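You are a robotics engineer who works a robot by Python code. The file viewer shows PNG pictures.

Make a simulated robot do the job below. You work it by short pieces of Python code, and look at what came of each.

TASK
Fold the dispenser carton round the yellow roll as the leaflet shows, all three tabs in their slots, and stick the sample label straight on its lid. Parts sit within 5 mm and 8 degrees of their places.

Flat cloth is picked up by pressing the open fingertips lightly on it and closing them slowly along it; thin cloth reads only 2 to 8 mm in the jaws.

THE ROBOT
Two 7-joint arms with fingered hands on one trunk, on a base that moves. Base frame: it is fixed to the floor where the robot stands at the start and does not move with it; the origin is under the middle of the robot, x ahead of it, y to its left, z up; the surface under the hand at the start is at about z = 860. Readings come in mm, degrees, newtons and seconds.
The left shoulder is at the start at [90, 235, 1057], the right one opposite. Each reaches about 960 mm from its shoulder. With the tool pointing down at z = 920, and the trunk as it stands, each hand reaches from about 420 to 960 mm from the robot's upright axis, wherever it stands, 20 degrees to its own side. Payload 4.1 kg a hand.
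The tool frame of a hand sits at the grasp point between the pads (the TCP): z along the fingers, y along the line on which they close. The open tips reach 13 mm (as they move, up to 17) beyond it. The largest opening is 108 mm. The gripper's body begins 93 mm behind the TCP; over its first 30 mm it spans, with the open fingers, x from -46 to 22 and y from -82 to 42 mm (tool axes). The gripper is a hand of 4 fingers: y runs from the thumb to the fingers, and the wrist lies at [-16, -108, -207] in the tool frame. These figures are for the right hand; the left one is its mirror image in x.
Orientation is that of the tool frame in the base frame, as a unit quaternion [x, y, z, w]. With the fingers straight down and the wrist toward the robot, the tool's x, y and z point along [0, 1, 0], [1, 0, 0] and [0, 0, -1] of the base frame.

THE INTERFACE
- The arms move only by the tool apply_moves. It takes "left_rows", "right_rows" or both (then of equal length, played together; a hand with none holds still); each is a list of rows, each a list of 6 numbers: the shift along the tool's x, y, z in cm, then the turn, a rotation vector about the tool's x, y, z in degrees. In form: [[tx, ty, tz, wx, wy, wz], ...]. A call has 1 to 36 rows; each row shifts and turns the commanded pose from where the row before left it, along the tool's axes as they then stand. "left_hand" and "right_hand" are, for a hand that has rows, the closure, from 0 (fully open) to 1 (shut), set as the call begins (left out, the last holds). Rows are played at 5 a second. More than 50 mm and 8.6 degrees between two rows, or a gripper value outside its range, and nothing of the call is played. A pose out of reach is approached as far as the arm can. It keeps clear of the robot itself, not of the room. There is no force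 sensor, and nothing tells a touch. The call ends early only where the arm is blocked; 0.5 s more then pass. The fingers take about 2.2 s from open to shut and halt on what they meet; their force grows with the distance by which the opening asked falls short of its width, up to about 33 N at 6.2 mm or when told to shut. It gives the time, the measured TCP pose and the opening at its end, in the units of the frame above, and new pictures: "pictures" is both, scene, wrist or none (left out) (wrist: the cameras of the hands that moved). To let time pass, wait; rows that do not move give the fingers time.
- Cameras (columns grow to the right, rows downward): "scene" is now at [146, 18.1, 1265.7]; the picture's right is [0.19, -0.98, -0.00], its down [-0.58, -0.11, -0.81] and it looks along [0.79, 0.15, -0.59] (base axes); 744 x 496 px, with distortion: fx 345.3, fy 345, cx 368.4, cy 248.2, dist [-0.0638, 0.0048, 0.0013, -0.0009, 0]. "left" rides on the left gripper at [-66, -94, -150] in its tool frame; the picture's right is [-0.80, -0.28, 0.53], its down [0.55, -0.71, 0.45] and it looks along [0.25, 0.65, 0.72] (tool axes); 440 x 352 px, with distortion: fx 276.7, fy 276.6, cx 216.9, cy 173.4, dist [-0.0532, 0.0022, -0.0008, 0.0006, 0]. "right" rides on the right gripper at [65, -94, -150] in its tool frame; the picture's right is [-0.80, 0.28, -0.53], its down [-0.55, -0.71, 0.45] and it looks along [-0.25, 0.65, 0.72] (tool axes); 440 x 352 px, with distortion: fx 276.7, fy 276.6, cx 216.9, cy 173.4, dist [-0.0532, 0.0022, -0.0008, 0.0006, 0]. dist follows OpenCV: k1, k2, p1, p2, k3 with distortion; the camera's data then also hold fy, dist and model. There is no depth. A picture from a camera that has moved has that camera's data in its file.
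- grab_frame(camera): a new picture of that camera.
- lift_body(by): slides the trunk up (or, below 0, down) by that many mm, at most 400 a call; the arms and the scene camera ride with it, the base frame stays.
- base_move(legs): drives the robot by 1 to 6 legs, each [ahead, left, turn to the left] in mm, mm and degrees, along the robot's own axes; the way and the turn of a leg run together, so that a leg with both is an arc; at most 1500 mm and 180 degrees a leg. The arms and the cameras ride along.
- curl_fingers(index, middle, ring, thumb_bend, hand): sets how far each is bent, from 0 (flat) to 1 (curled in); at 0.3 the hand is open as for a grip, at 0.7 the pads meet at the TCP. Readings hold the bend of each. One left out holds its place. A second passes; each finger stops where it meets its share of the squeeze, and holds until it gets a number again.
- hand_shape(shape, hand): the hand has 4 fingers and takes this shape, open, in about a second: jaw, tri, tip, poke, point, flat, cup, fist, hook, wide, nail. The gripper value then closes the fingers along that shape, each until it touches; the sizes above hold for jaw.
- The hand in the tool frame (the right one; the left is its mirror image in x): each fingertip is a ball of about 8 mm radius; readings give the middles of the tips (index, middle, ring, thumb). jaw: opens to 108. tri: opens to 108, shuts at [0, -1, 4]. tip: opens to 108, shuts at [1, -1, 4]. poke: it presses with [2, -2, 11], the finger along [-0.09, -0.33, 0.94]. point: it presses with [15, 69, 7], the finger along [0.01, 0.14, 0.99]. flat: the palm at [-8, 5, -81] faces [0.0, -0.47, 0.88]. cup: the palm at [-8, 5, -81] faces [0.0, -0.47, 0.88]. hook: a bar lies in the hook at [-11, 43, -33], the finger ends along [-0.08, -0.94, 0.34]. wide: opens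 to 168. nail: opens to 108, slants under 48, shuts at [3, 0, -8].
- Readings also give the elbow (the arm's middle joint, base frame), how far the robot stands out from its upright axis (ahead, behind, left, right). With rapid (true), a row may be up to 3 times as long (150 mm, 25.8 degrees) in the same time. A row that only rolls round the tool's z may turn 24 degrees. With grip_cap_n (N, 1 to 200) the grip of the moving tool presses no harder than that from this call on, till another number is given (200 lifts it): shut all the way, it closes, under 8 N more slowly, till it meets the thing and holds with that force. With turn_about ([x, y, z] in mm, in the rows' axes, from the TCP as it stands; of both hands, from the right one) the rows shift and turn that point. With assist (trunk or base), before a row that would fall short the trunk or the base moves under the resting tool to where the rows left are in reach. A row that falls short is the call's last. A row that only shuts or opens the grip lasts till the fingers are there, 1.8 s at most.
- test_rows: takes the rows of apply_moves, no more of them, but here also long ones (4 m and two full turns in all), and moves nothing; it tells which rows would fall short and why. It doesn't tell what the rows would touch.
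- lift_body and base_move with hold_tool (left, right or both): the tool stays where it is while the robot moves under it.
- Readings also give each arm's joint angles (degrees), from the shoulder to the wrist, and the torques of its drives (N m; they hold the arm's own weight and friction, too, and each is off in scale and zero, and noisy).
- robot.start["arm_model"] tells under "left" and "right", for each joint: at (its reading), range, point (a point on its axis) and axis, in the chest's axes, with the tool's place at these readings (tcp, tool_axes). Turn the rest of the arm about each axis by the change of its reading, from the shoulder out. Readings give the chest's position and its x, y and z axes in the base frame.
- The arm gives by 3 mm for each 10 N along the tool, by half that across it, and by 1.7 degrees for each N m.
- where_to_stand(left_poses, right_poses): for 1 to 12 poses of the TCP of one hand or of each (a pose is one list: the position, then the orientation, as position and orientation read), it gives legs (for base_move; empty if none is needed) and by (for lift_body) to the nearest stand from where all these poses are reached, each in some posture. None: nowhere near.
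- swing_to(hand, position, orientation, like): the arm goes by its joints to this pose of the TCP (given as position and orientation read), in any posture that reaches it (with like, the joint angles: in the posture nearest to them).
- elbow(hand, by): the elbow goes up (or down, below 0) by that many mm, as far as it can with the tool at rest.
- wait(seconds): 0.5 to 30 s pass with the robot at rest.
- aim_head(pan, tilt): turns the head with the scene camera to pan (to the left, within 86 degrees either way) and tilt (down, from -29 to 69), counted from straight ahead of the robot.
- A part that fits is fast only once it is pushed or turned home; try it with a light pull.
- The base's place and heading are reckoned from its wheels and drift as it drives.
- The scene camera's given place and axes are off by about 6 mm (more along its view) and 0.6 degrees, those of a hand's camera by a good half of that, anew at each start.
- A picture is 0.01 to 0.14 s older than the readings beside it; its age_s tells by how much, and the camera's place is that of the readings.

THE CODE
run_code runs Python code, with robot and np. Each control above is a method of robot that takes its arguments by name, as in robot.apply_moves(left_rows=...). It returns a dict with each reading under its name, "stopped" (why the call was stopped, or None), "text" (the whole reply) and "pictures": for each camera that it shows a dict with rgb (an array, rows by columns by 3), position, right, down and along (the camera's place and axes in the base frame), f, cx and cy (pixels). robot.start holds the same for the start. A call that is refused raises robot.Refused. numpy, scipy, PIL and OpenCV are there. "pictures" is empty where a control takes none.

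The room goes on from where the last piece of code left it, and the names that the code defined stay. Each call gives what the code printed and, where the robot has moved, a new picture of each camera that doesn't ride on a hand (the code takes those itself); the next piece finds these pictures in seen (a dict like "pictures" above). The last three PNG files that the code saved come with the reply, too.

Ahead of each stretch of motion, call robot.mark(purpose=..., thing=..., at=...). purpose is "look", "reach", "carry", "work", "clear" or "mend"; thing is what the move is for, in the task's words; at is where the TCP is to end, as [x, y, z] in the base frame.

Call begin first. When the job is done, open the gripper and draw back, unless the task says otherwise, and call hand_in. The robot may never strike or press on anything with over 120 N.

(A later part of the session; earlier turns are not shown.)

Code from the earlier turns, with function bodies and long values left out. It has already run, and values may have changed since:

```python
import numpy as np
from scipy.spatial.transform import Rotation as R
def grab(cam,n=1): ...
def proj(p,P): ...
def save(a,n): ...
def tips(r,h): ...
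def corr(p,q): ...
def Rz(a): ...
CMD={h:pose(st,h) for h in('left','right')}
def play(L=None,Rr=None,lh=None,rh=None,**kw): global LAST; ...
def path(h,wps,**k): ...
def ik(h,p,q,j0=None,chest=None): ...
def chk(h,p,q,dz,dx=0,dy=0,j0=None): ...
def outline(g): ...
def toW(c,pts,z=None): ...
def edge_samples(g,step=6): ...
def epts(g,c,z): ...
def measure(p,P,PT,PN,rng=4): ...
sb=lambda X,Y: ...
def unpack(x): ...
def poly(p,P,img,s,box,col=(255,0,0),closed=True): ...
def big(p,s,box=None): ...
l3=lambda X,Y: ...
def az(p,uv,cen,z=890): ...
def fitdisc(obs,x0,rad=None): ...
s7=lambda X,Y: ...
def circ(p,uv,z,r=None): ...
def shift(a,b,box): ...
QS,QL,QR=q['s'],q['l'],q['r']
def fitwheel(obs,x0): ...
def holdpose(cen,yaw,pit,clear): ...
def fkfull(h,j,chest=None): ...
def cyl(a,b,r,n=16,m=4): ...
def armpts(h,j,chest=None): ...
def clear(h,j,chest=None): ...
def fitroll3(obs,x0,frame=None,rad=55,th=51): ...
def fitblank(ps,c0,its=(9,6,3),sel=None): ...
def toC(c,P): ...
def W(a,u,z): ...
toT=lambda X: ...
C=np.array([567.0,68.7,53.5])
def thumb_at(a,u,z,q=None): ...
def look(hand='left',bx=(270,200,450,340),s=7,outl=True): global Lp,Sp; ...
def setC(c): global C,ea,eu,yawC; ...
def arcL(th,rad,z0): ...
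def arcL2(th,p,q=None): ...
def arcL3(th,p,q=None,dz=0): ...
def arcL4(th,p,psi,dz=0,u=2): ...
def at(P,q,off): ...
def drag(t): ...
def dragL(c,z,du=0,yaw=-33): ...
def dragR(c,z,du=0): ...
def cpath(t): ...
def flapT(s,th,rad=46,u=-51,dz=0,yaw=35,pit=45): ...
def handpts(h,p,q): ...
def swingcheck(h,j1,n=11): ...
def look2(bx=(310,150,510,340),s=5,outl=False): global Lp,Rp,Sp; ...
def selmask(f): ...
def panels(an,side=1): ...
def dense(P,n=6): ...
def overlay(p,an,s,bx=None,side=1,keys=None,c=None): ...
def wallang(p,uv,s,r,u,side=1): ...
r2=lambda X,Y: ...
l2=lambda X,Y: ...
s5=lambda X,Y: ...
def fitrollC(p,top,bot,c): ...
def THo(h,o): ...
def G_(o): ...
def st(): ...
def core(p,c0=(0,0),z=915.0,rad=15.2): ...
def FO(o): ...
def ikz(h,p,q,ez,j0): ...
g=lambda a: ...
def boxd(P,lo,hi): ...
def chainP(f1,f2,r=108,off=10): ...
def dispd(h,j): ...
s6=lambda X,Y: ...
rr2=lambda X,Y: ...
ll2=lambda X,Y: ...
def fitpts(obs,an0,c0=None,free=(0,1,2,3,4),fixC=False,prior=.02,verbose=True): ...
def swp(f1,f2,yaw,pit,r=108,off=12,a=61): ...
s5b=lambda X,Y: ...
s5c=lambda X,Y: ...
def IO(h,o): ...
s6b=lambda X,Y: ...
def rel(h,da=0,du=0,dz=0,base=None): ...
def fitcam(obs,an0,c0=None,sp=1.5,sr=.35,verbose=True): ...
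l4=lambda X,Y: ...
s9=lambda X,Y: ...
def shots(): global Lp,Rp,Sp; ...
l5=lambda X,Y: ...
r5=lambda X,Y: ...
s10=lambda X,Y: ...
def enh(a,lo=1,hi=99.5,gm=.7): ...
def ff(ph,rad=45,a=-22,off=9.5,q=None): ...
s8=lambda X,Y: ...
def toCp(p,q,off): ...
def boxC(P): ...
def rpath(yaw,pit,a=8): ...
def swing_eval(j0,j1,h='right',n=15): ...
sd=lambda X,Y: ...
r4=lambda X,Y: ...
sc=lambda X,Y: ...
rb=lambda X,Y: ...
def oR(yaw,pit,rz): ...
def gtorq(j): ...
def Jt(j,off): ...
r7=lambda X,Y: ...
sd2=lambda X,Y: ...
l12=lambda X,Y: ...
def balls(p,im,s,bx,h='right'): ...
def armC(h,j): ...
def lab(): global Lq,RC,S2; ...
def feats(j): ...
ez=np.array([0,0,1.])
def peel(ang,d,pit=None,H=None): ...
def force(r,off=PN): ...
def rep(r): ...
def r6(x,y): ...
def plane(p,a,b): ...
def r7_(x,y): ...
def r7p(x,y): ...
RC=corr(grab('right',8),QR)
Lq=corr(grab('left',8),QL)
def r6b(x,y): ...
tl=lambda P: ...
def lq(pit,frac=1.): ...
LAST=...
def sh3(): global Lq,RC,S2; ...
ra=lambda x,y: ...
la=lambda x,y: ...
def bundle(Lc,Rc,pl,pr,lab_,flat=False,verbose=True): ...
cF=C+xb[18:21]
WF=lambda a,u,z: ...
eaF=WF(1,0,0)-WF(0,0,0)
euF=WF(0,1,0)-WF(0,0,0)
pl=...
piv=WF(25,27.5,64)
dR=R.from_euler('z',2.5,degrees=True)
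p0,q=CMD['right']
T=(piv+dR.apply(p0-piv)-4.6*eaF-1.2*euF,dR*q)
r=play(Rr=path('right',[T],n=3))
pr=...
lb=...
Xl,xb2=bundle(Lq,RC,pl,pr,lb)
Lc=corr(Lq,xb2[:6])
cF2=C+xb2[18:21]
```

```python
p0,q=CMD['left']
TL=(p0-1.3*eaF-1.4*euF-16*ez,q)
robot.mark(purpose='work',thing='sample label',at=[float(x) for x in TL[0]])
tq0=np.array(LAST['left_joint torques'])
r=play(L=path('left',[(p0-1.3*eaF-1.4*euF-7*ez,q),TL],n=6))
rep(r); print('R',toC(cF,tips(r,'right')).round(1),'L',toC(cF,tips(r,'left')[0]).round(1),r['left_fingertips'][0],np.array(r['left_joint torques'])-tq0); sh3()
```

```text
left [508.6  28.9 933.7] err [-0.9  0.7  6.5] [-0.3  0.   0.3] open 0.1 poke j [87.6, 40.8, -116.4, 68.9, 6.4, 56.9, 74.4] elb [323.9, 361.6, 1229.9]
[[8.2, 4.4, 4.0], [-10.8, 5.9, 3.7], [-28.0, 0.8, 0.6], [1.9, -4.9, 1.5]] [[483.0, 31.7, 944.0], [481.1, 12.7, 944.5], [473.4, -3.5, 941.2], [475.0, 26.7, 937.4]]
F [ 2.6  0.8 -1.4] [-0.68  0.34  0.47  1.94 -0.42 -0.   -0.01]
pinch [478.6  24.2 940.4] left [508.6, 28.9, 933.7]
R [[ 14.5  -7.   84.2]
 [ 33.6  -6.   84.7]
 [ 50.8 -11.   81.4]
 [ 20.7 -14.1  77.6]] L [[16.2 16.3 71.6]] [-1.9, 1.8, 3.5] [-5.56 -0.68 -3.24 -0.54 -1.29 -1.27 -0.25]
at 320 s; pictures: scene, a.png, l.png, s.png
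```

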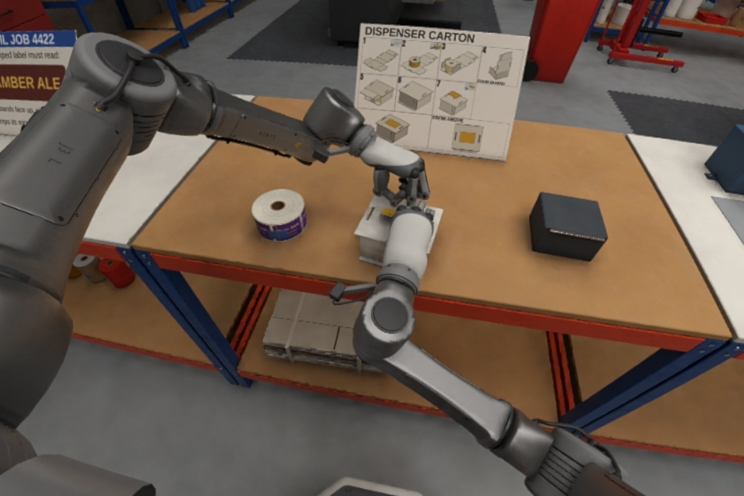

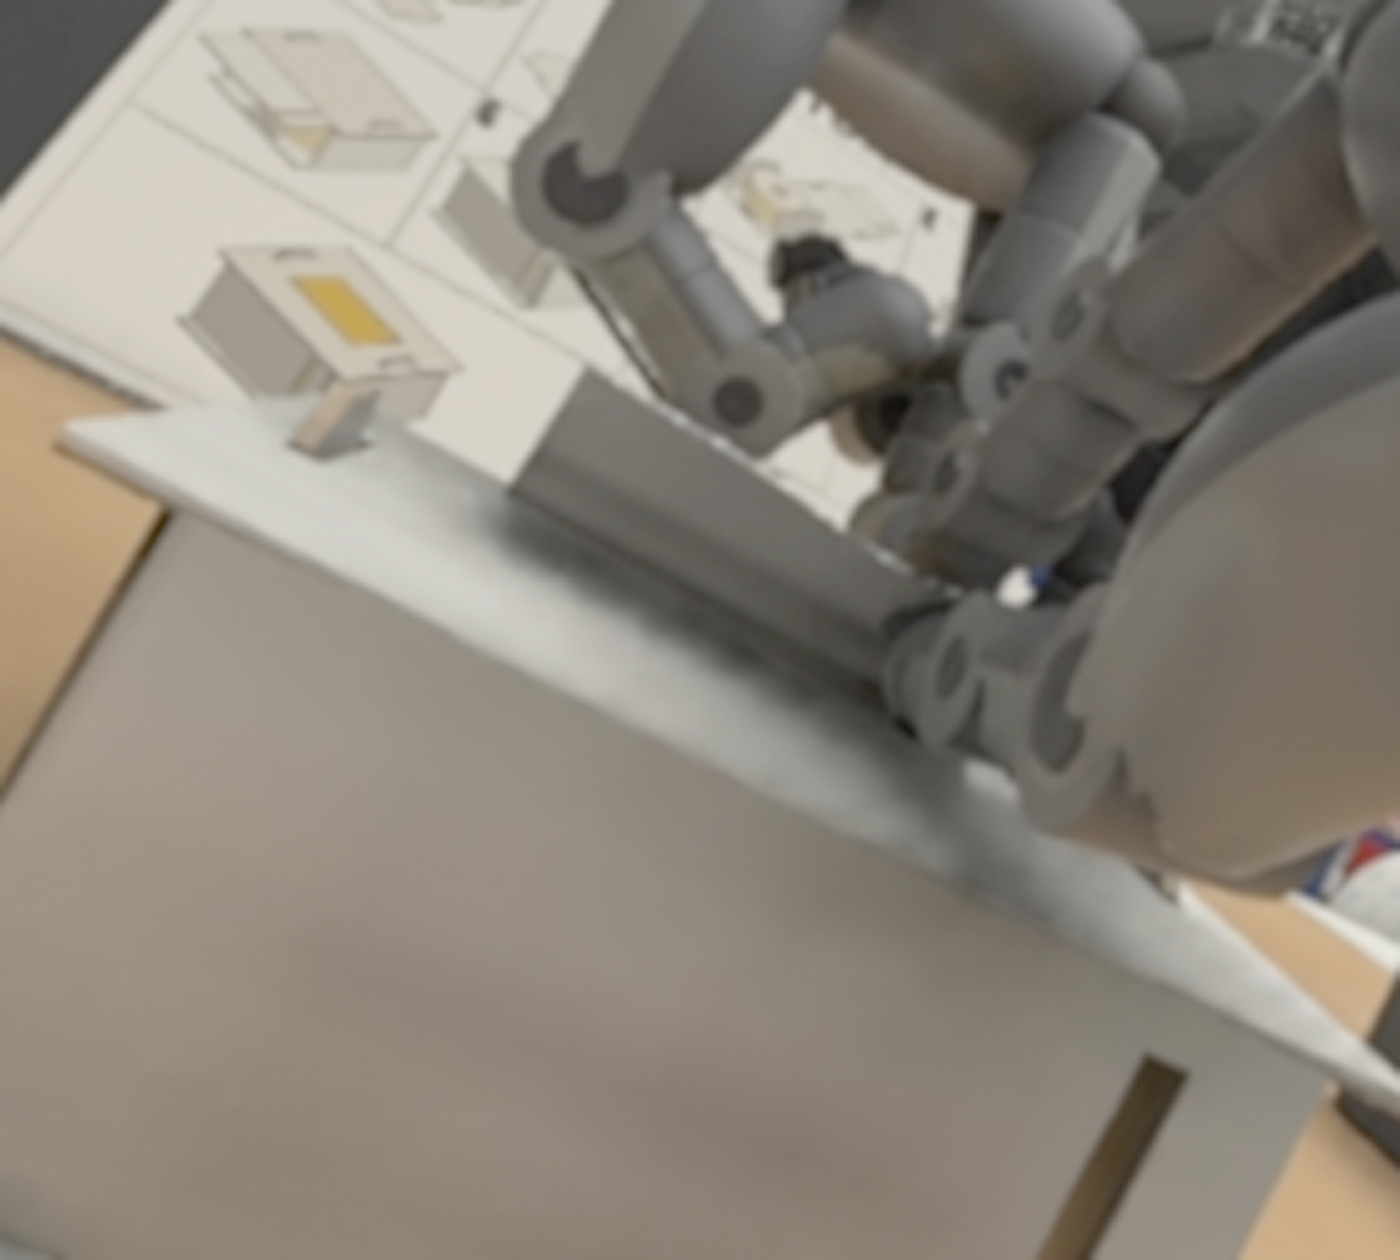

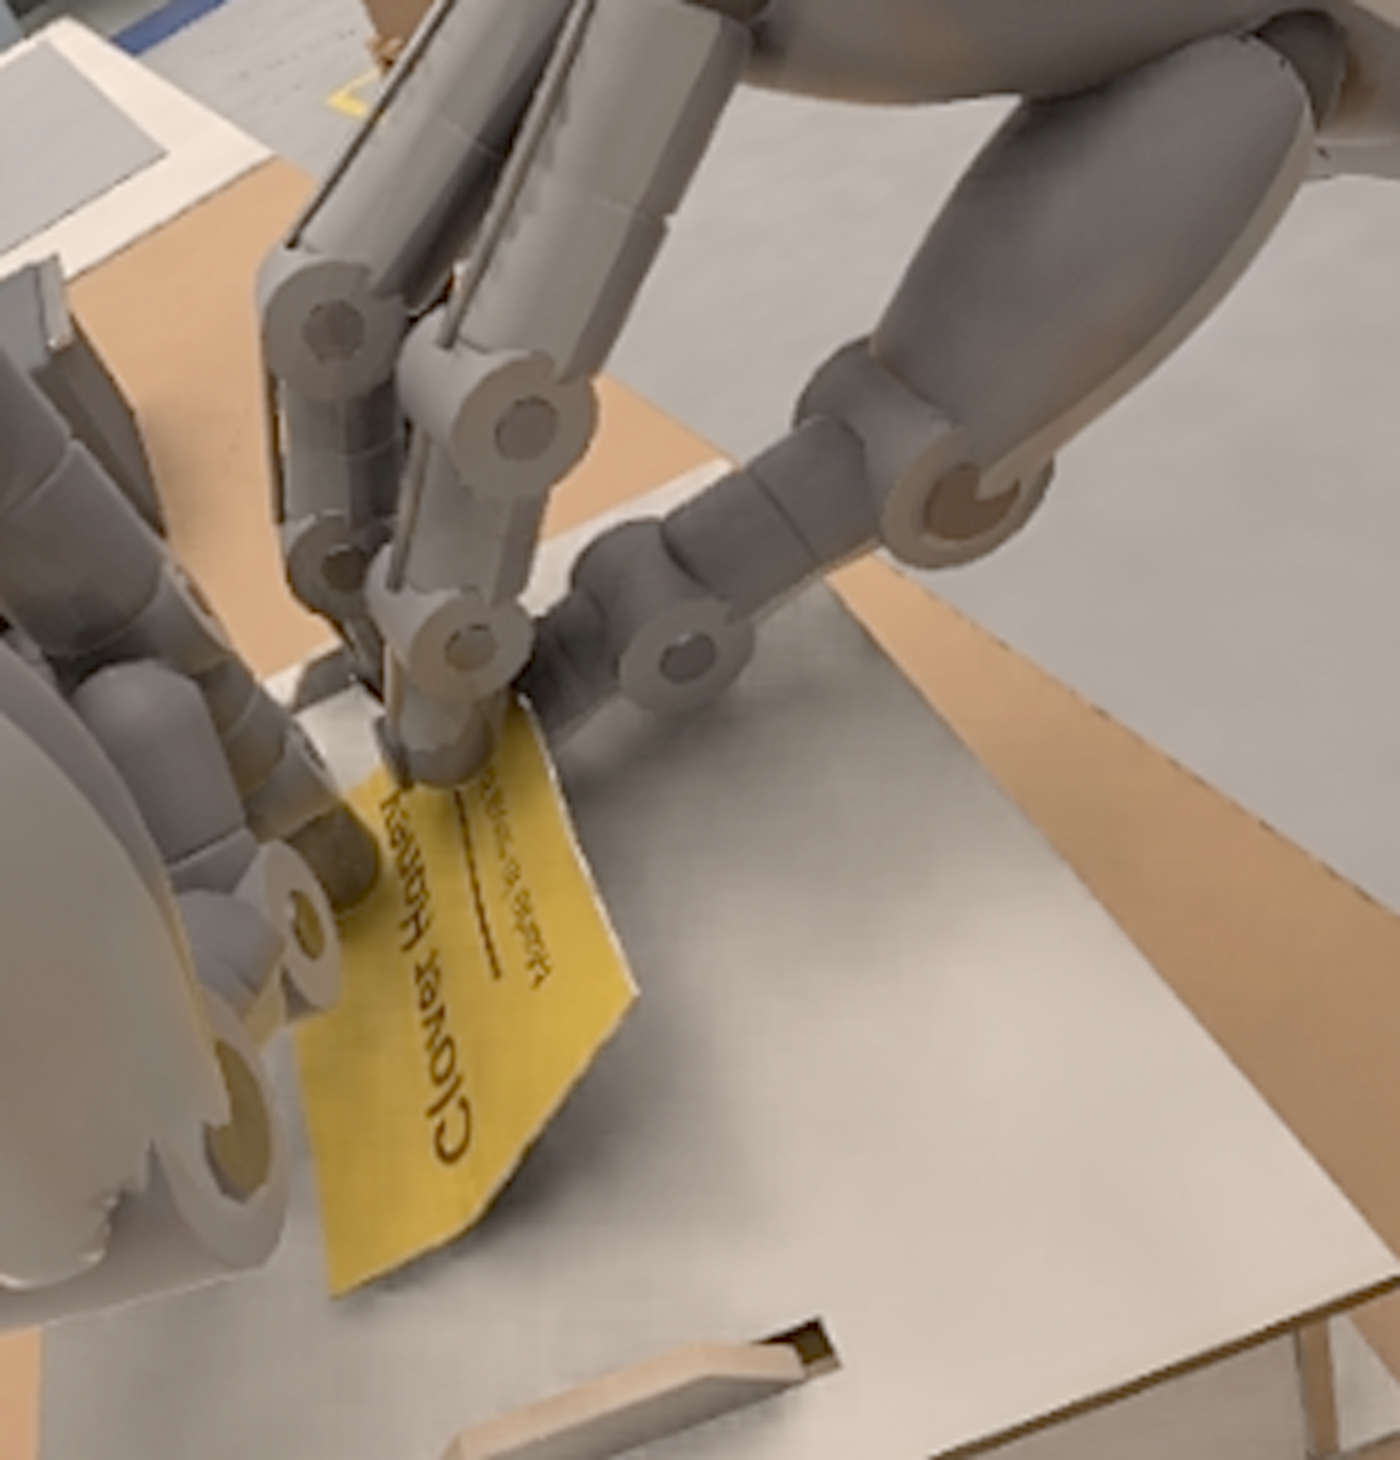

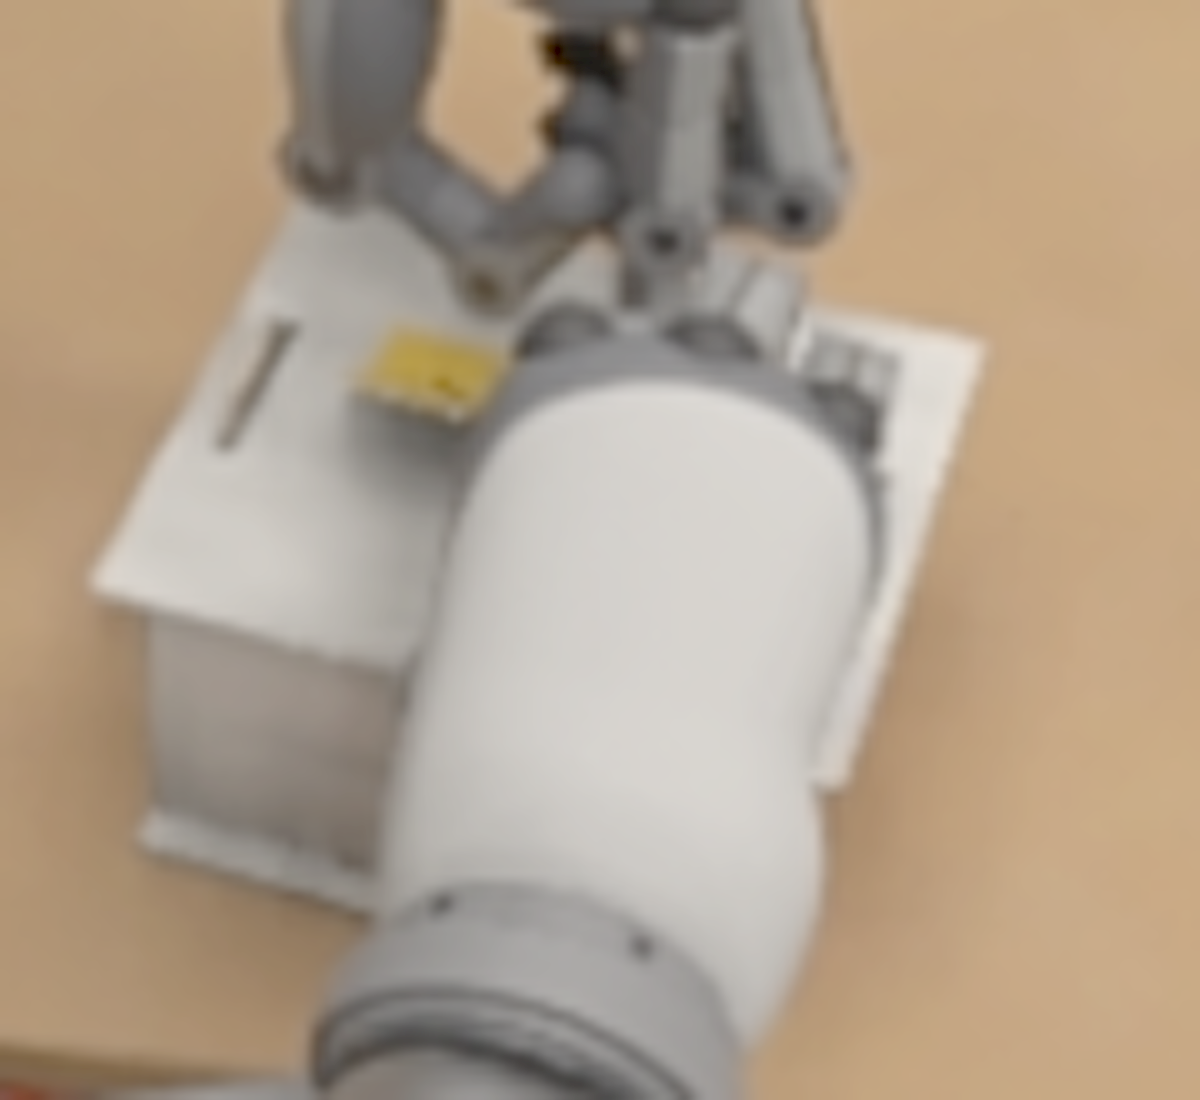

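```python
pl=[(la(42,1335),None,'B'),(la(37,1455),None,'B'),(la(725,458),'R','F'),(la(1398,1272),'L','F'),(la(935,1457),'L',None),(la(265,682),'R',None),(la(820,1318),'Li','sF'),(la(842,1365),'Lo','sF')]
pr=[(ra(55,432),'L','F'),(ra(1400,1095),None,'F'),(ra(288,445),'Lo','sF'),(ra(322,461),'Li','sF'),(ra(373,444),'Li','sB'),(ra(1180,905),'Ro','sF'),(ra(1330,1020),'R',None),(ra(470,467),None,'B')]
lb={'FL':(la(640,993),ra(586,366)),'BL':(la(331,1298),None),'Bmid':(la(295,1030),None),'Redge':(la(345,800),None)}
Xl,xb2=bundle(Lq,RC,pl,pr,lb)
ok=abs(Xl['BL'][0]+37.6)<3.2 and abs(Xl['Bmid'][1]-25.2)<3.2 and abs(Xl['BL'][1]-25.2)<4
print(ok)
if ok:
    p0,q=CMD['right']; T=(p0+4.5*ez,q)
    TL=(CMD['left'][0]-2*ez,CMD['left'][1])
    robot.mark(purpose='clear',thing='sample label',at=[float(x) for x in T[0]])
    r=play(L=[TL],Rr=[(p0+2.5*ez,q),T,T,T],rh=G_(9))
    rep(r); print('R',toC(cF,tips(r,'right')).round(1),'L',toC(cF,tips(r,'left')[0]).round(1)); sh3()
```

```text
cams [-1.5 -0.2  0.7 -0.4  0.1 -0.1 -0.3  0.2 -0.5 -0.5 -0.2  0.3] dims [72.  62.2 58.5 62.7 19.7 -0.2] dC [-1.1  1.   0.1] rms 0.94
FL [-38.5 -18.1  88.7] +- [0.4 0.4 0.3]
BL [-39.3  25.8  64.5] +- [0.8 0.6 1. ]
Bmid [-3.2 25.7 64.5] +- [1.1 0.6 1. ]
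Redge [33.8 13.  64.5] +- [1.4 0.6 1. ]
True
left [508.8  27.  933.6] err [-0.7 -1.2  8.4] [-0.3  0.   0.3] open 0.1 poke j [87.5, 40.6, -116.3, 68.5, 6.5, 57.1, 74.4] elb [318.9, 361.9, 1228.9]
right [474.8  23.1 945.7] err [ 0.4 -2.4  0.9] [ 0.  -0.1 -0.2] open 11.1 jaw j [24.4, 7.1, -57.8, 99.5, -65.3, -76.3, 79.3] elb [114.4, -250.5, 857.7]
[[8.5, 10.2, 4.7], [-11.2, 10.2, 3.5], [-28.1, 5.5, -0.2], [0.8, -12.1, 1.8]] [[485.4, 29.9, 951.9], [481.7, 10.5, 951.6], [473.8, -5.3, 949.0], [469.8, 25.2, 934.7]]
F [ 5.6  0.2 -2.9] [-0.37 -0.76 -0.08  3.4  -0.79  0.12 -0.  ]
pinch [477.2  22.9 943.9] left [508.8, 27.0, 933.6]
R [[ 15.9  -4.4  92.1]
 [ 35.6  -5.   91.8]
 [ 52.5 -10.4  89.2]
 [ 23.1 -19.1  74.9]] L [[16.4 17.2 72.3]]
at 322 s; pictures: scene, a.png, l.png, s.png
```

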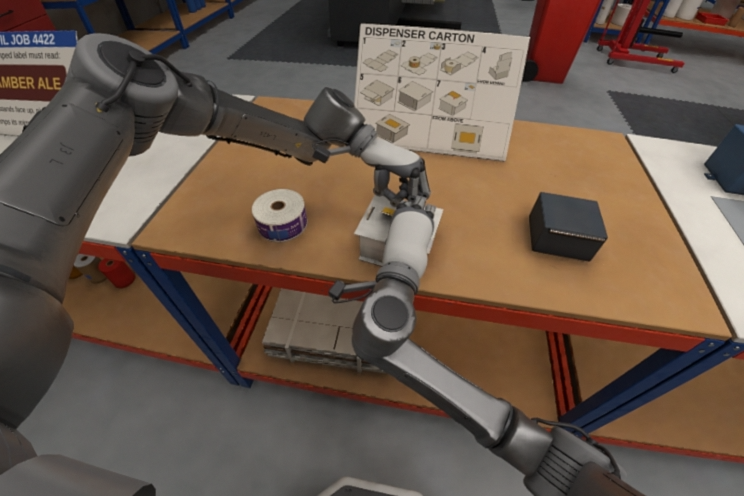

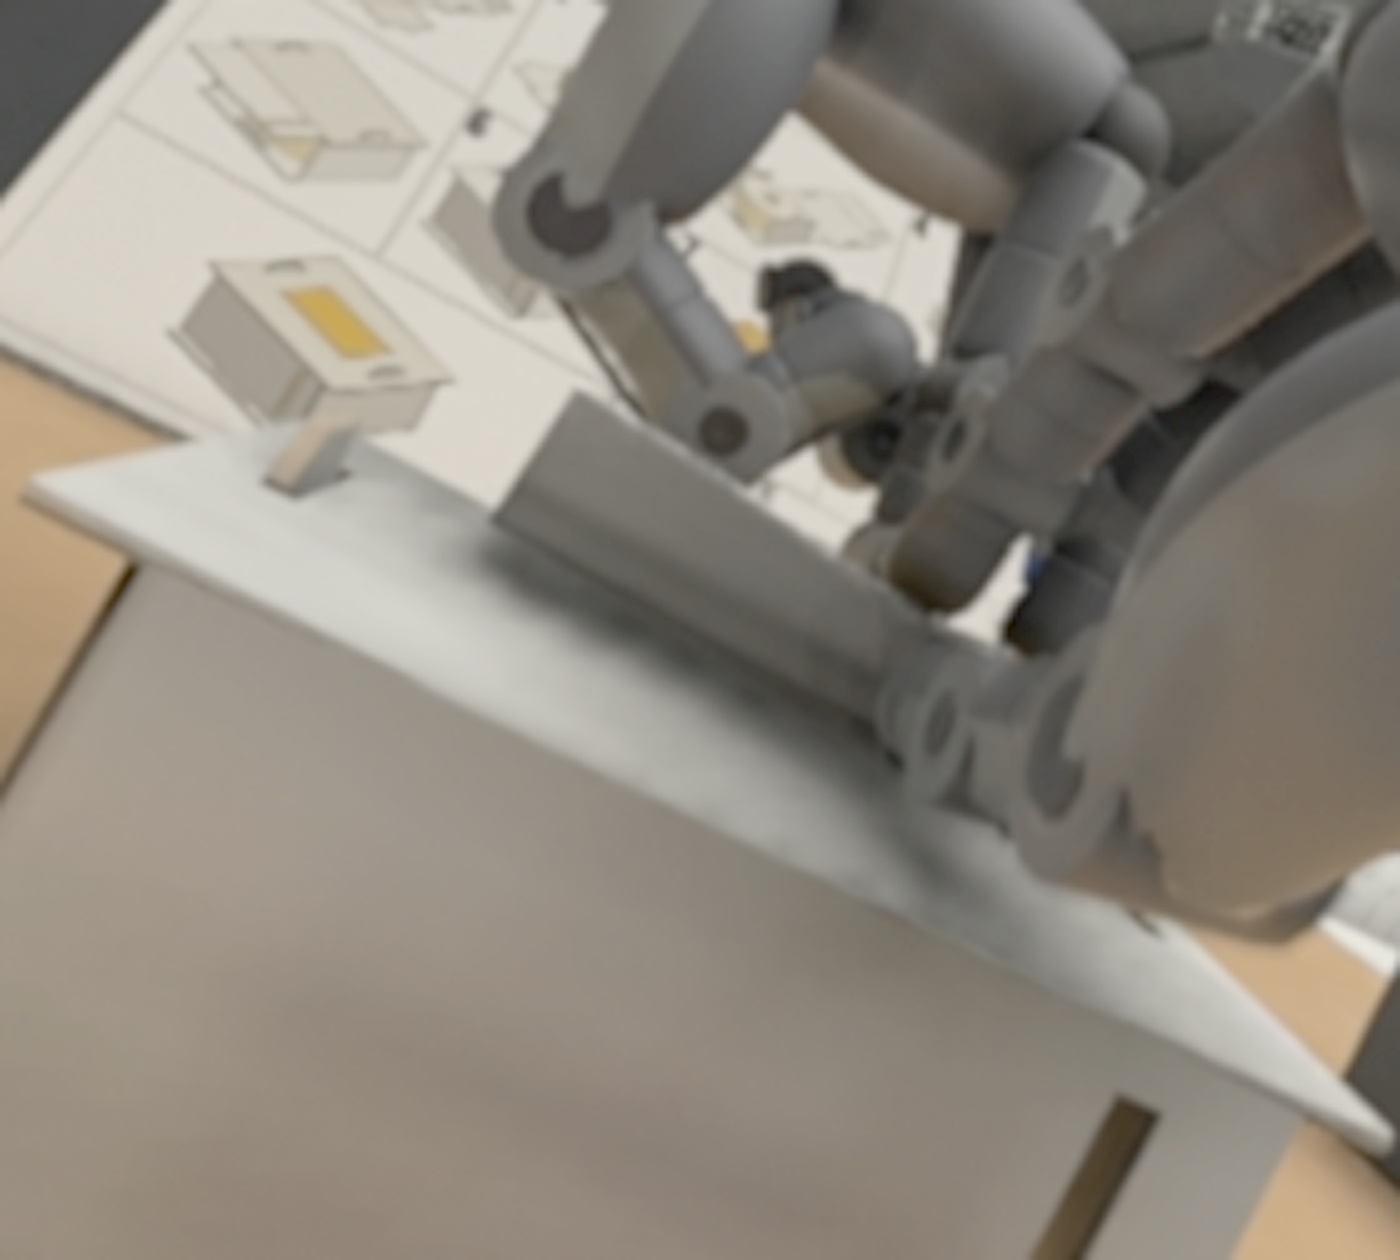

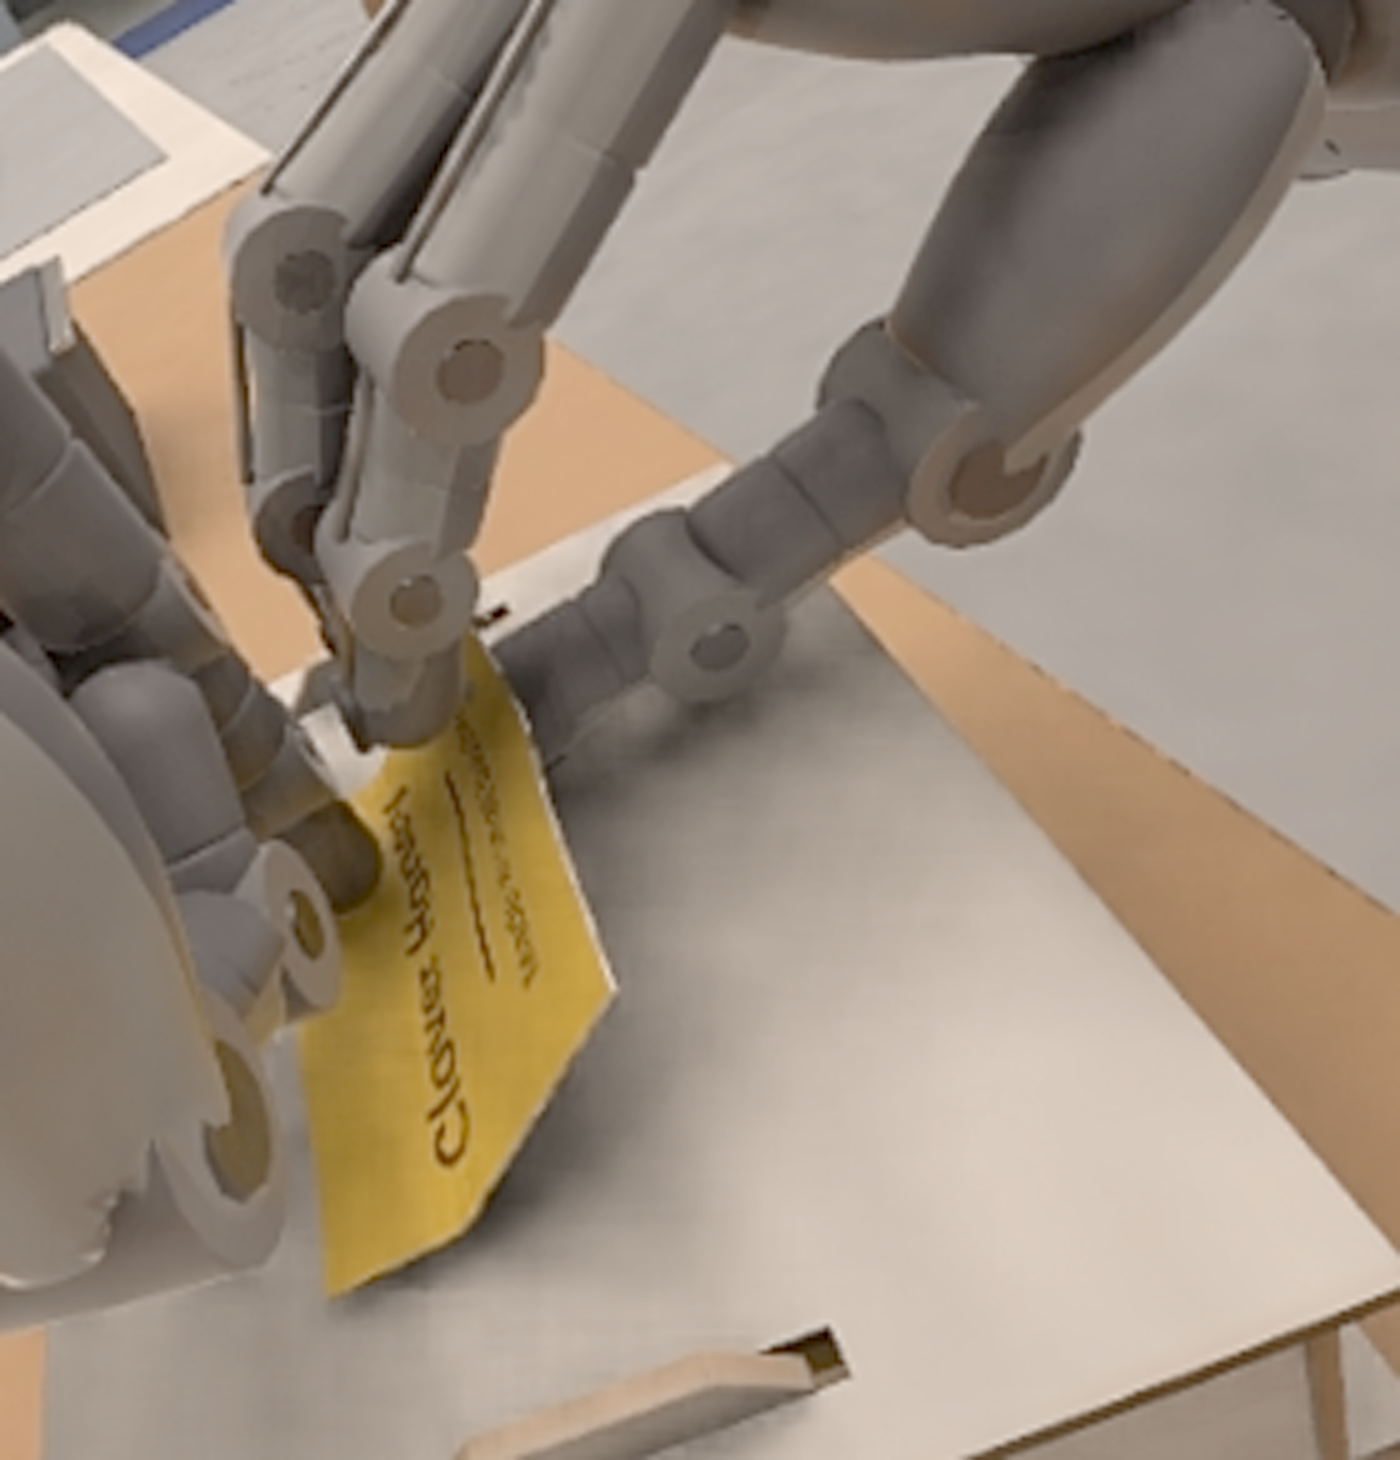

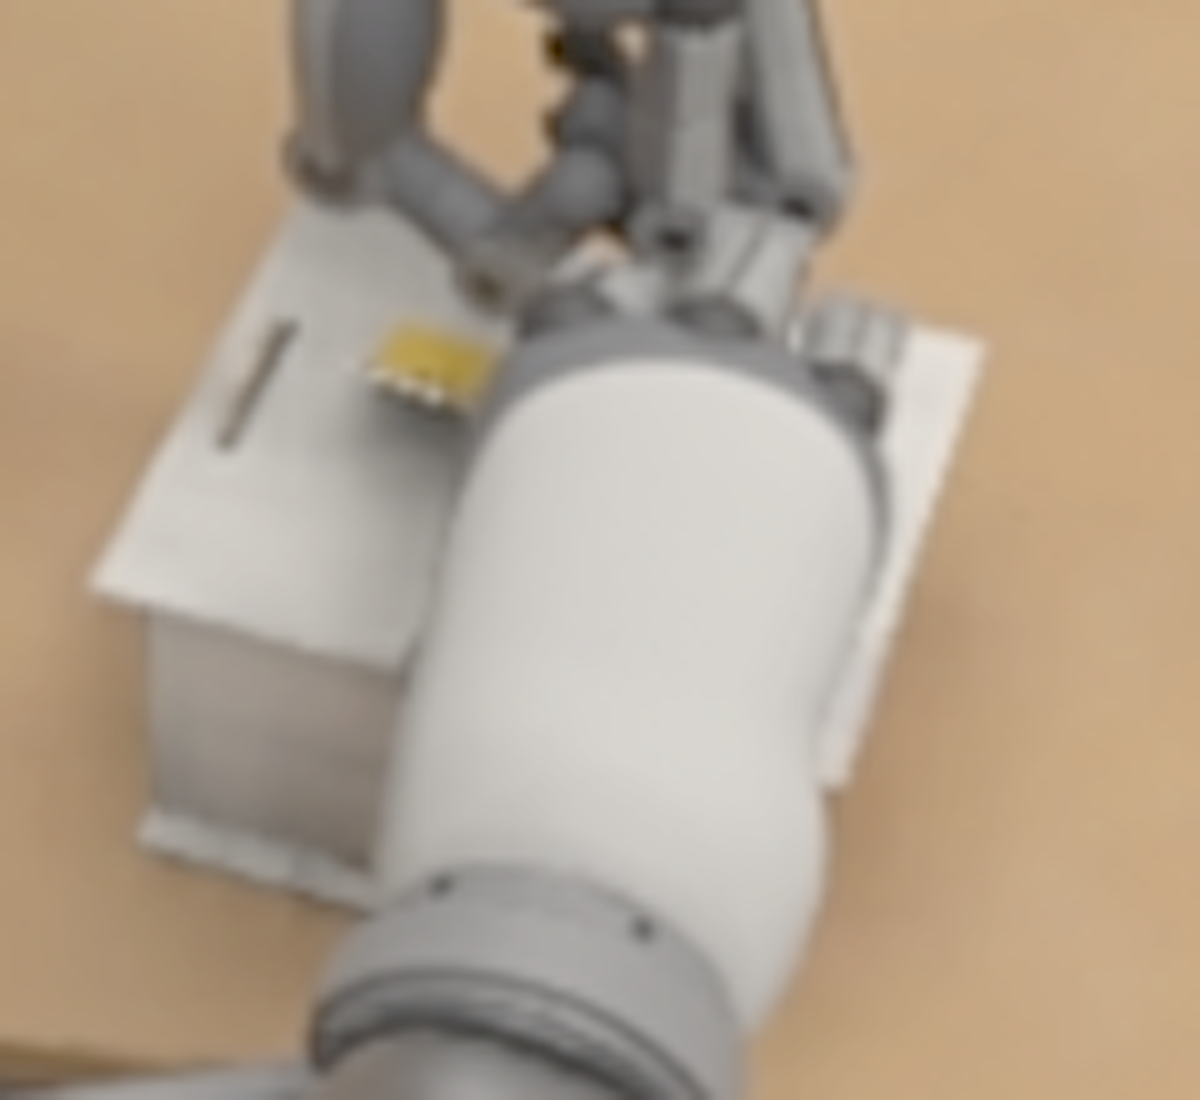

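```python
p0,q=CMD['right']; T=(p0-8*euF+1*ez,q)
robot.mark(purpose='clear',thing='sample label',at=[float(x) for x in T[0]])
r=play(Rr=path('right',[T],n=4))
rep(r); print('R',toC(cF,tips(r,'right')).round(1),'L',toC(cF,tips(r,'left')[0]).round(1)); sh3()
```

```text
right [468.5  23.8 947.4] err [ 2.  -3.   1.6] [-0.1 -0.2 -0.3] open 9.3 jaw j [23.8, 7.0, -58.2, 100.6, -65.7, -76.8, 78.5] elb [112.7, -252.3, 855.0]
[[8.5, 10.2, 4.7], [-11.2, 10.2, 3.5], [-28.1, 5.5, -0.2], [0.9, -9.2, 0.8]] [[479.1, 30.6, 953.7], [475.4, 11.2, 953.4], [467.5, -4.6, 950.7], [464.3, 25.7, 939.4]]
F [ 8.3  0.6 -4.1] [-0.39 -0.95 -0.75  3.4  -1.28  0.09 -0.03]
pinch [470.9  23.6 945.6] left [509.2, 26.2, 935.1]
R [[ 16.2 -10.7  93.9]
 [ 35.9 -11.3  93.6]
 [ 52.8 -16.7  90.9]
 [ 23.4 -24.6  79.6]] L [[17.1 16.9 73.1]]
at 323 s; pictures: scene, a.png, l.png, s.png
```

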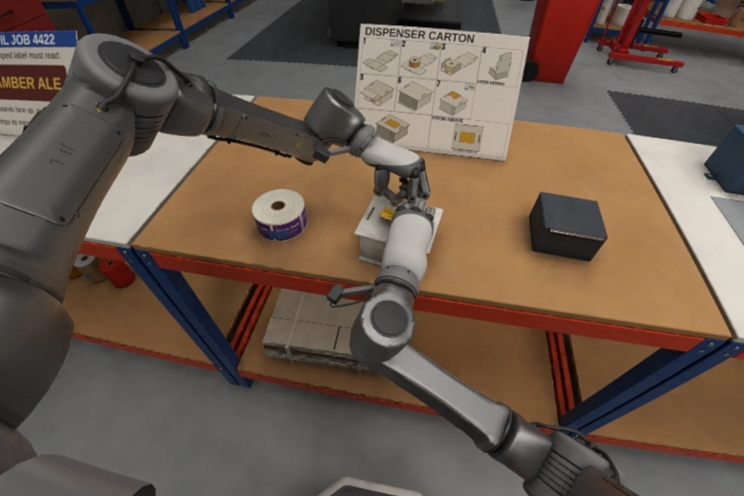

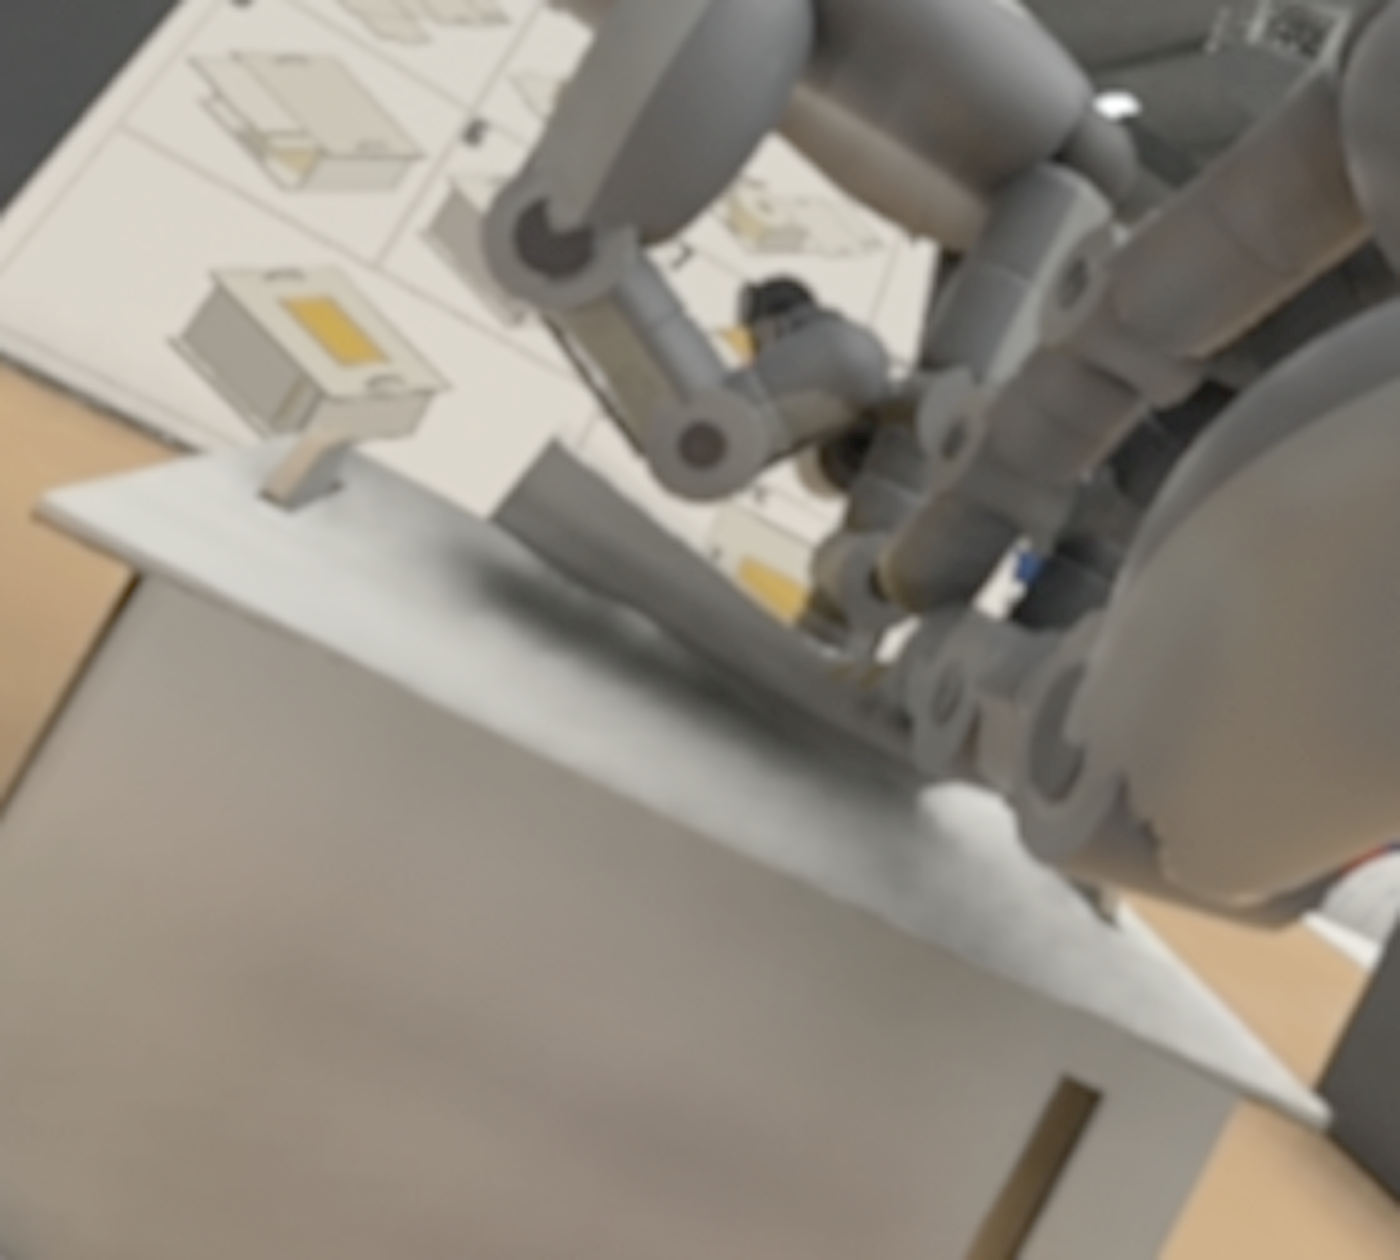

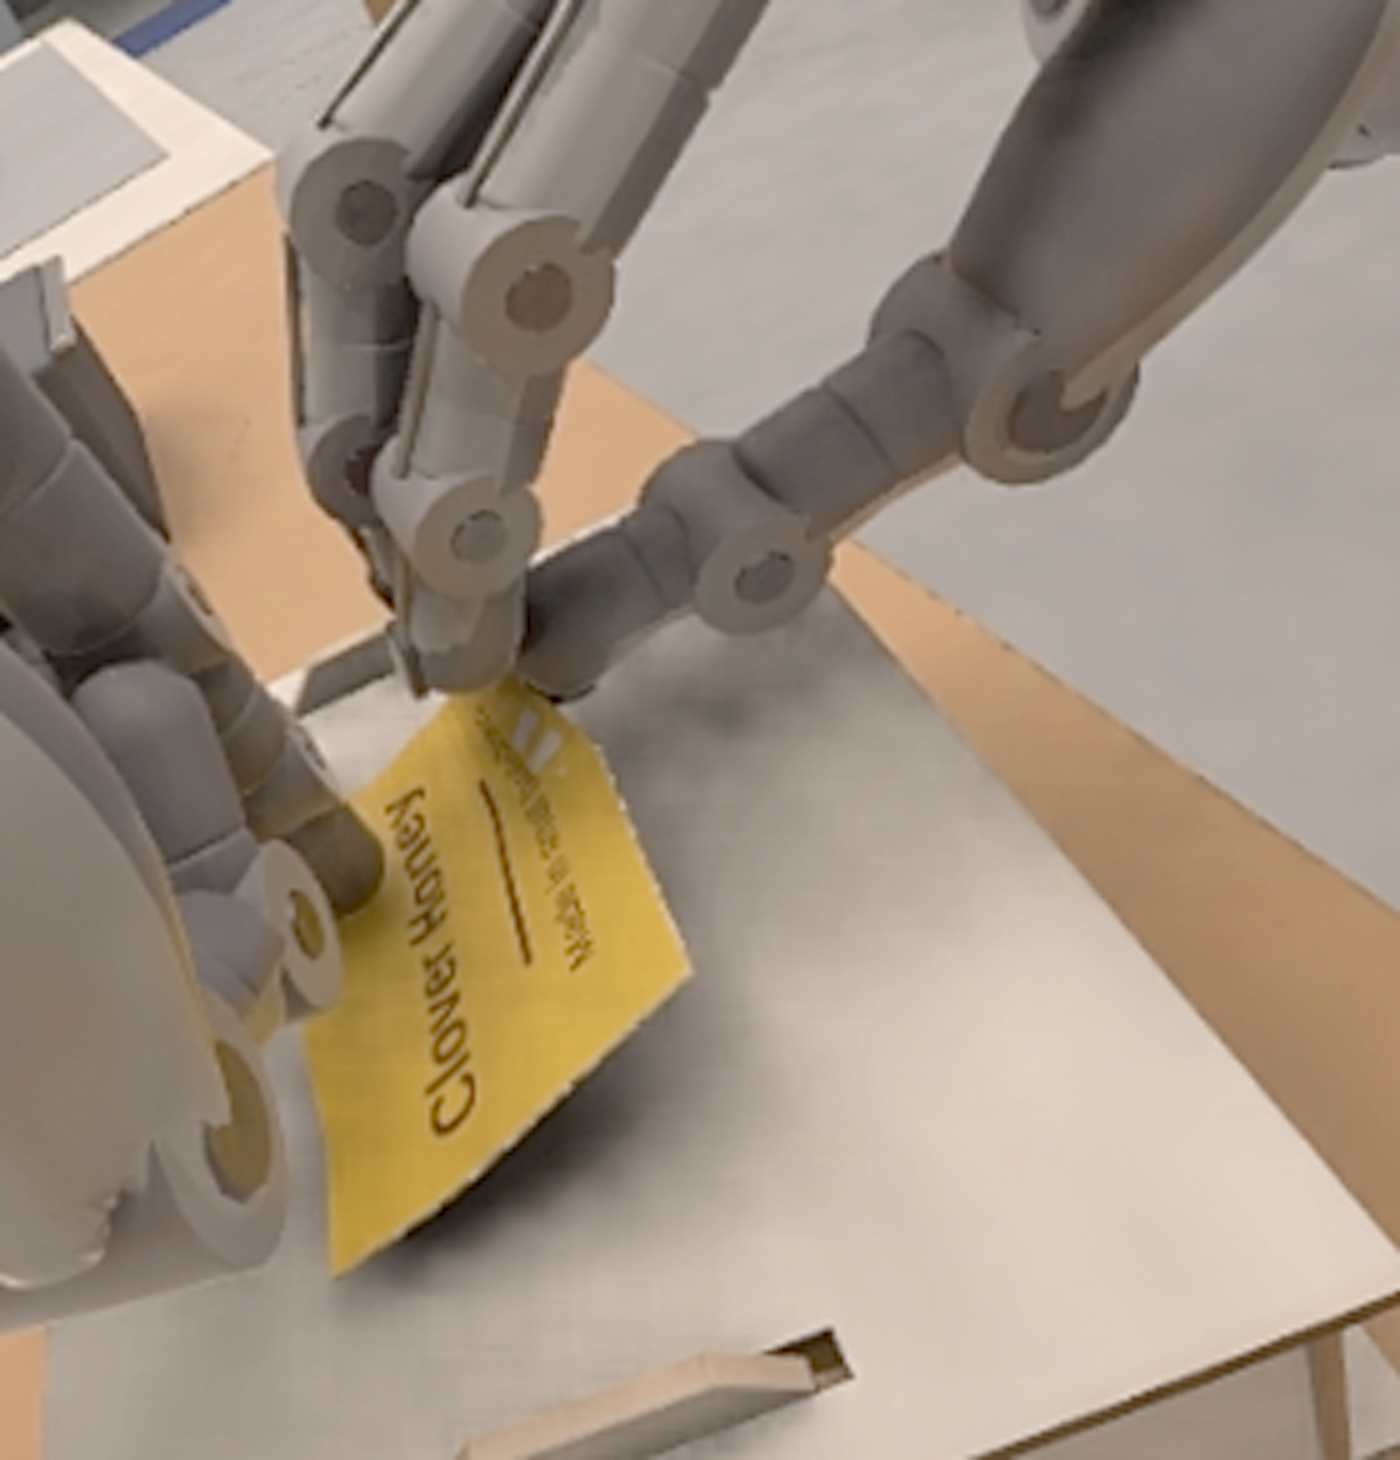

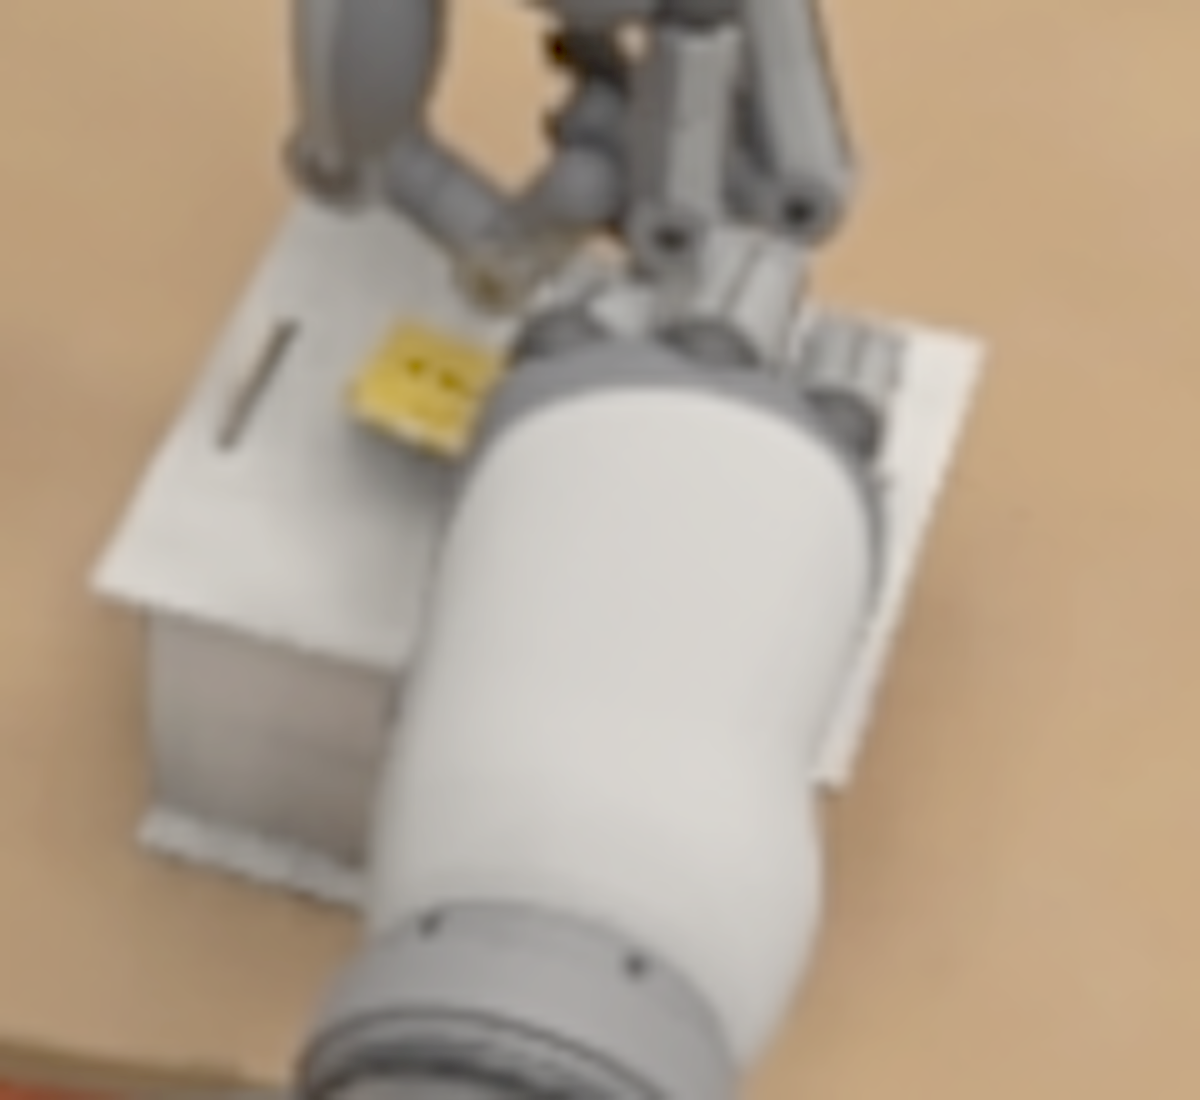

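```python
Lz=corr(grab('left',16),QL); Rz_=corr(grab('right',16),QR)
bx=np.array((215,155,315,255)); save(balls(Lz,g(big(Lz,13,tuple(bx))),13,bx),'l.png')
bx=np.array((150,195,250,275)); save(balls(Rz_,g(big(Rz_,13,tuple(bx))),13,bx),'a.png')
```

```text
at 323 s; pictures: l.png, a.png
```

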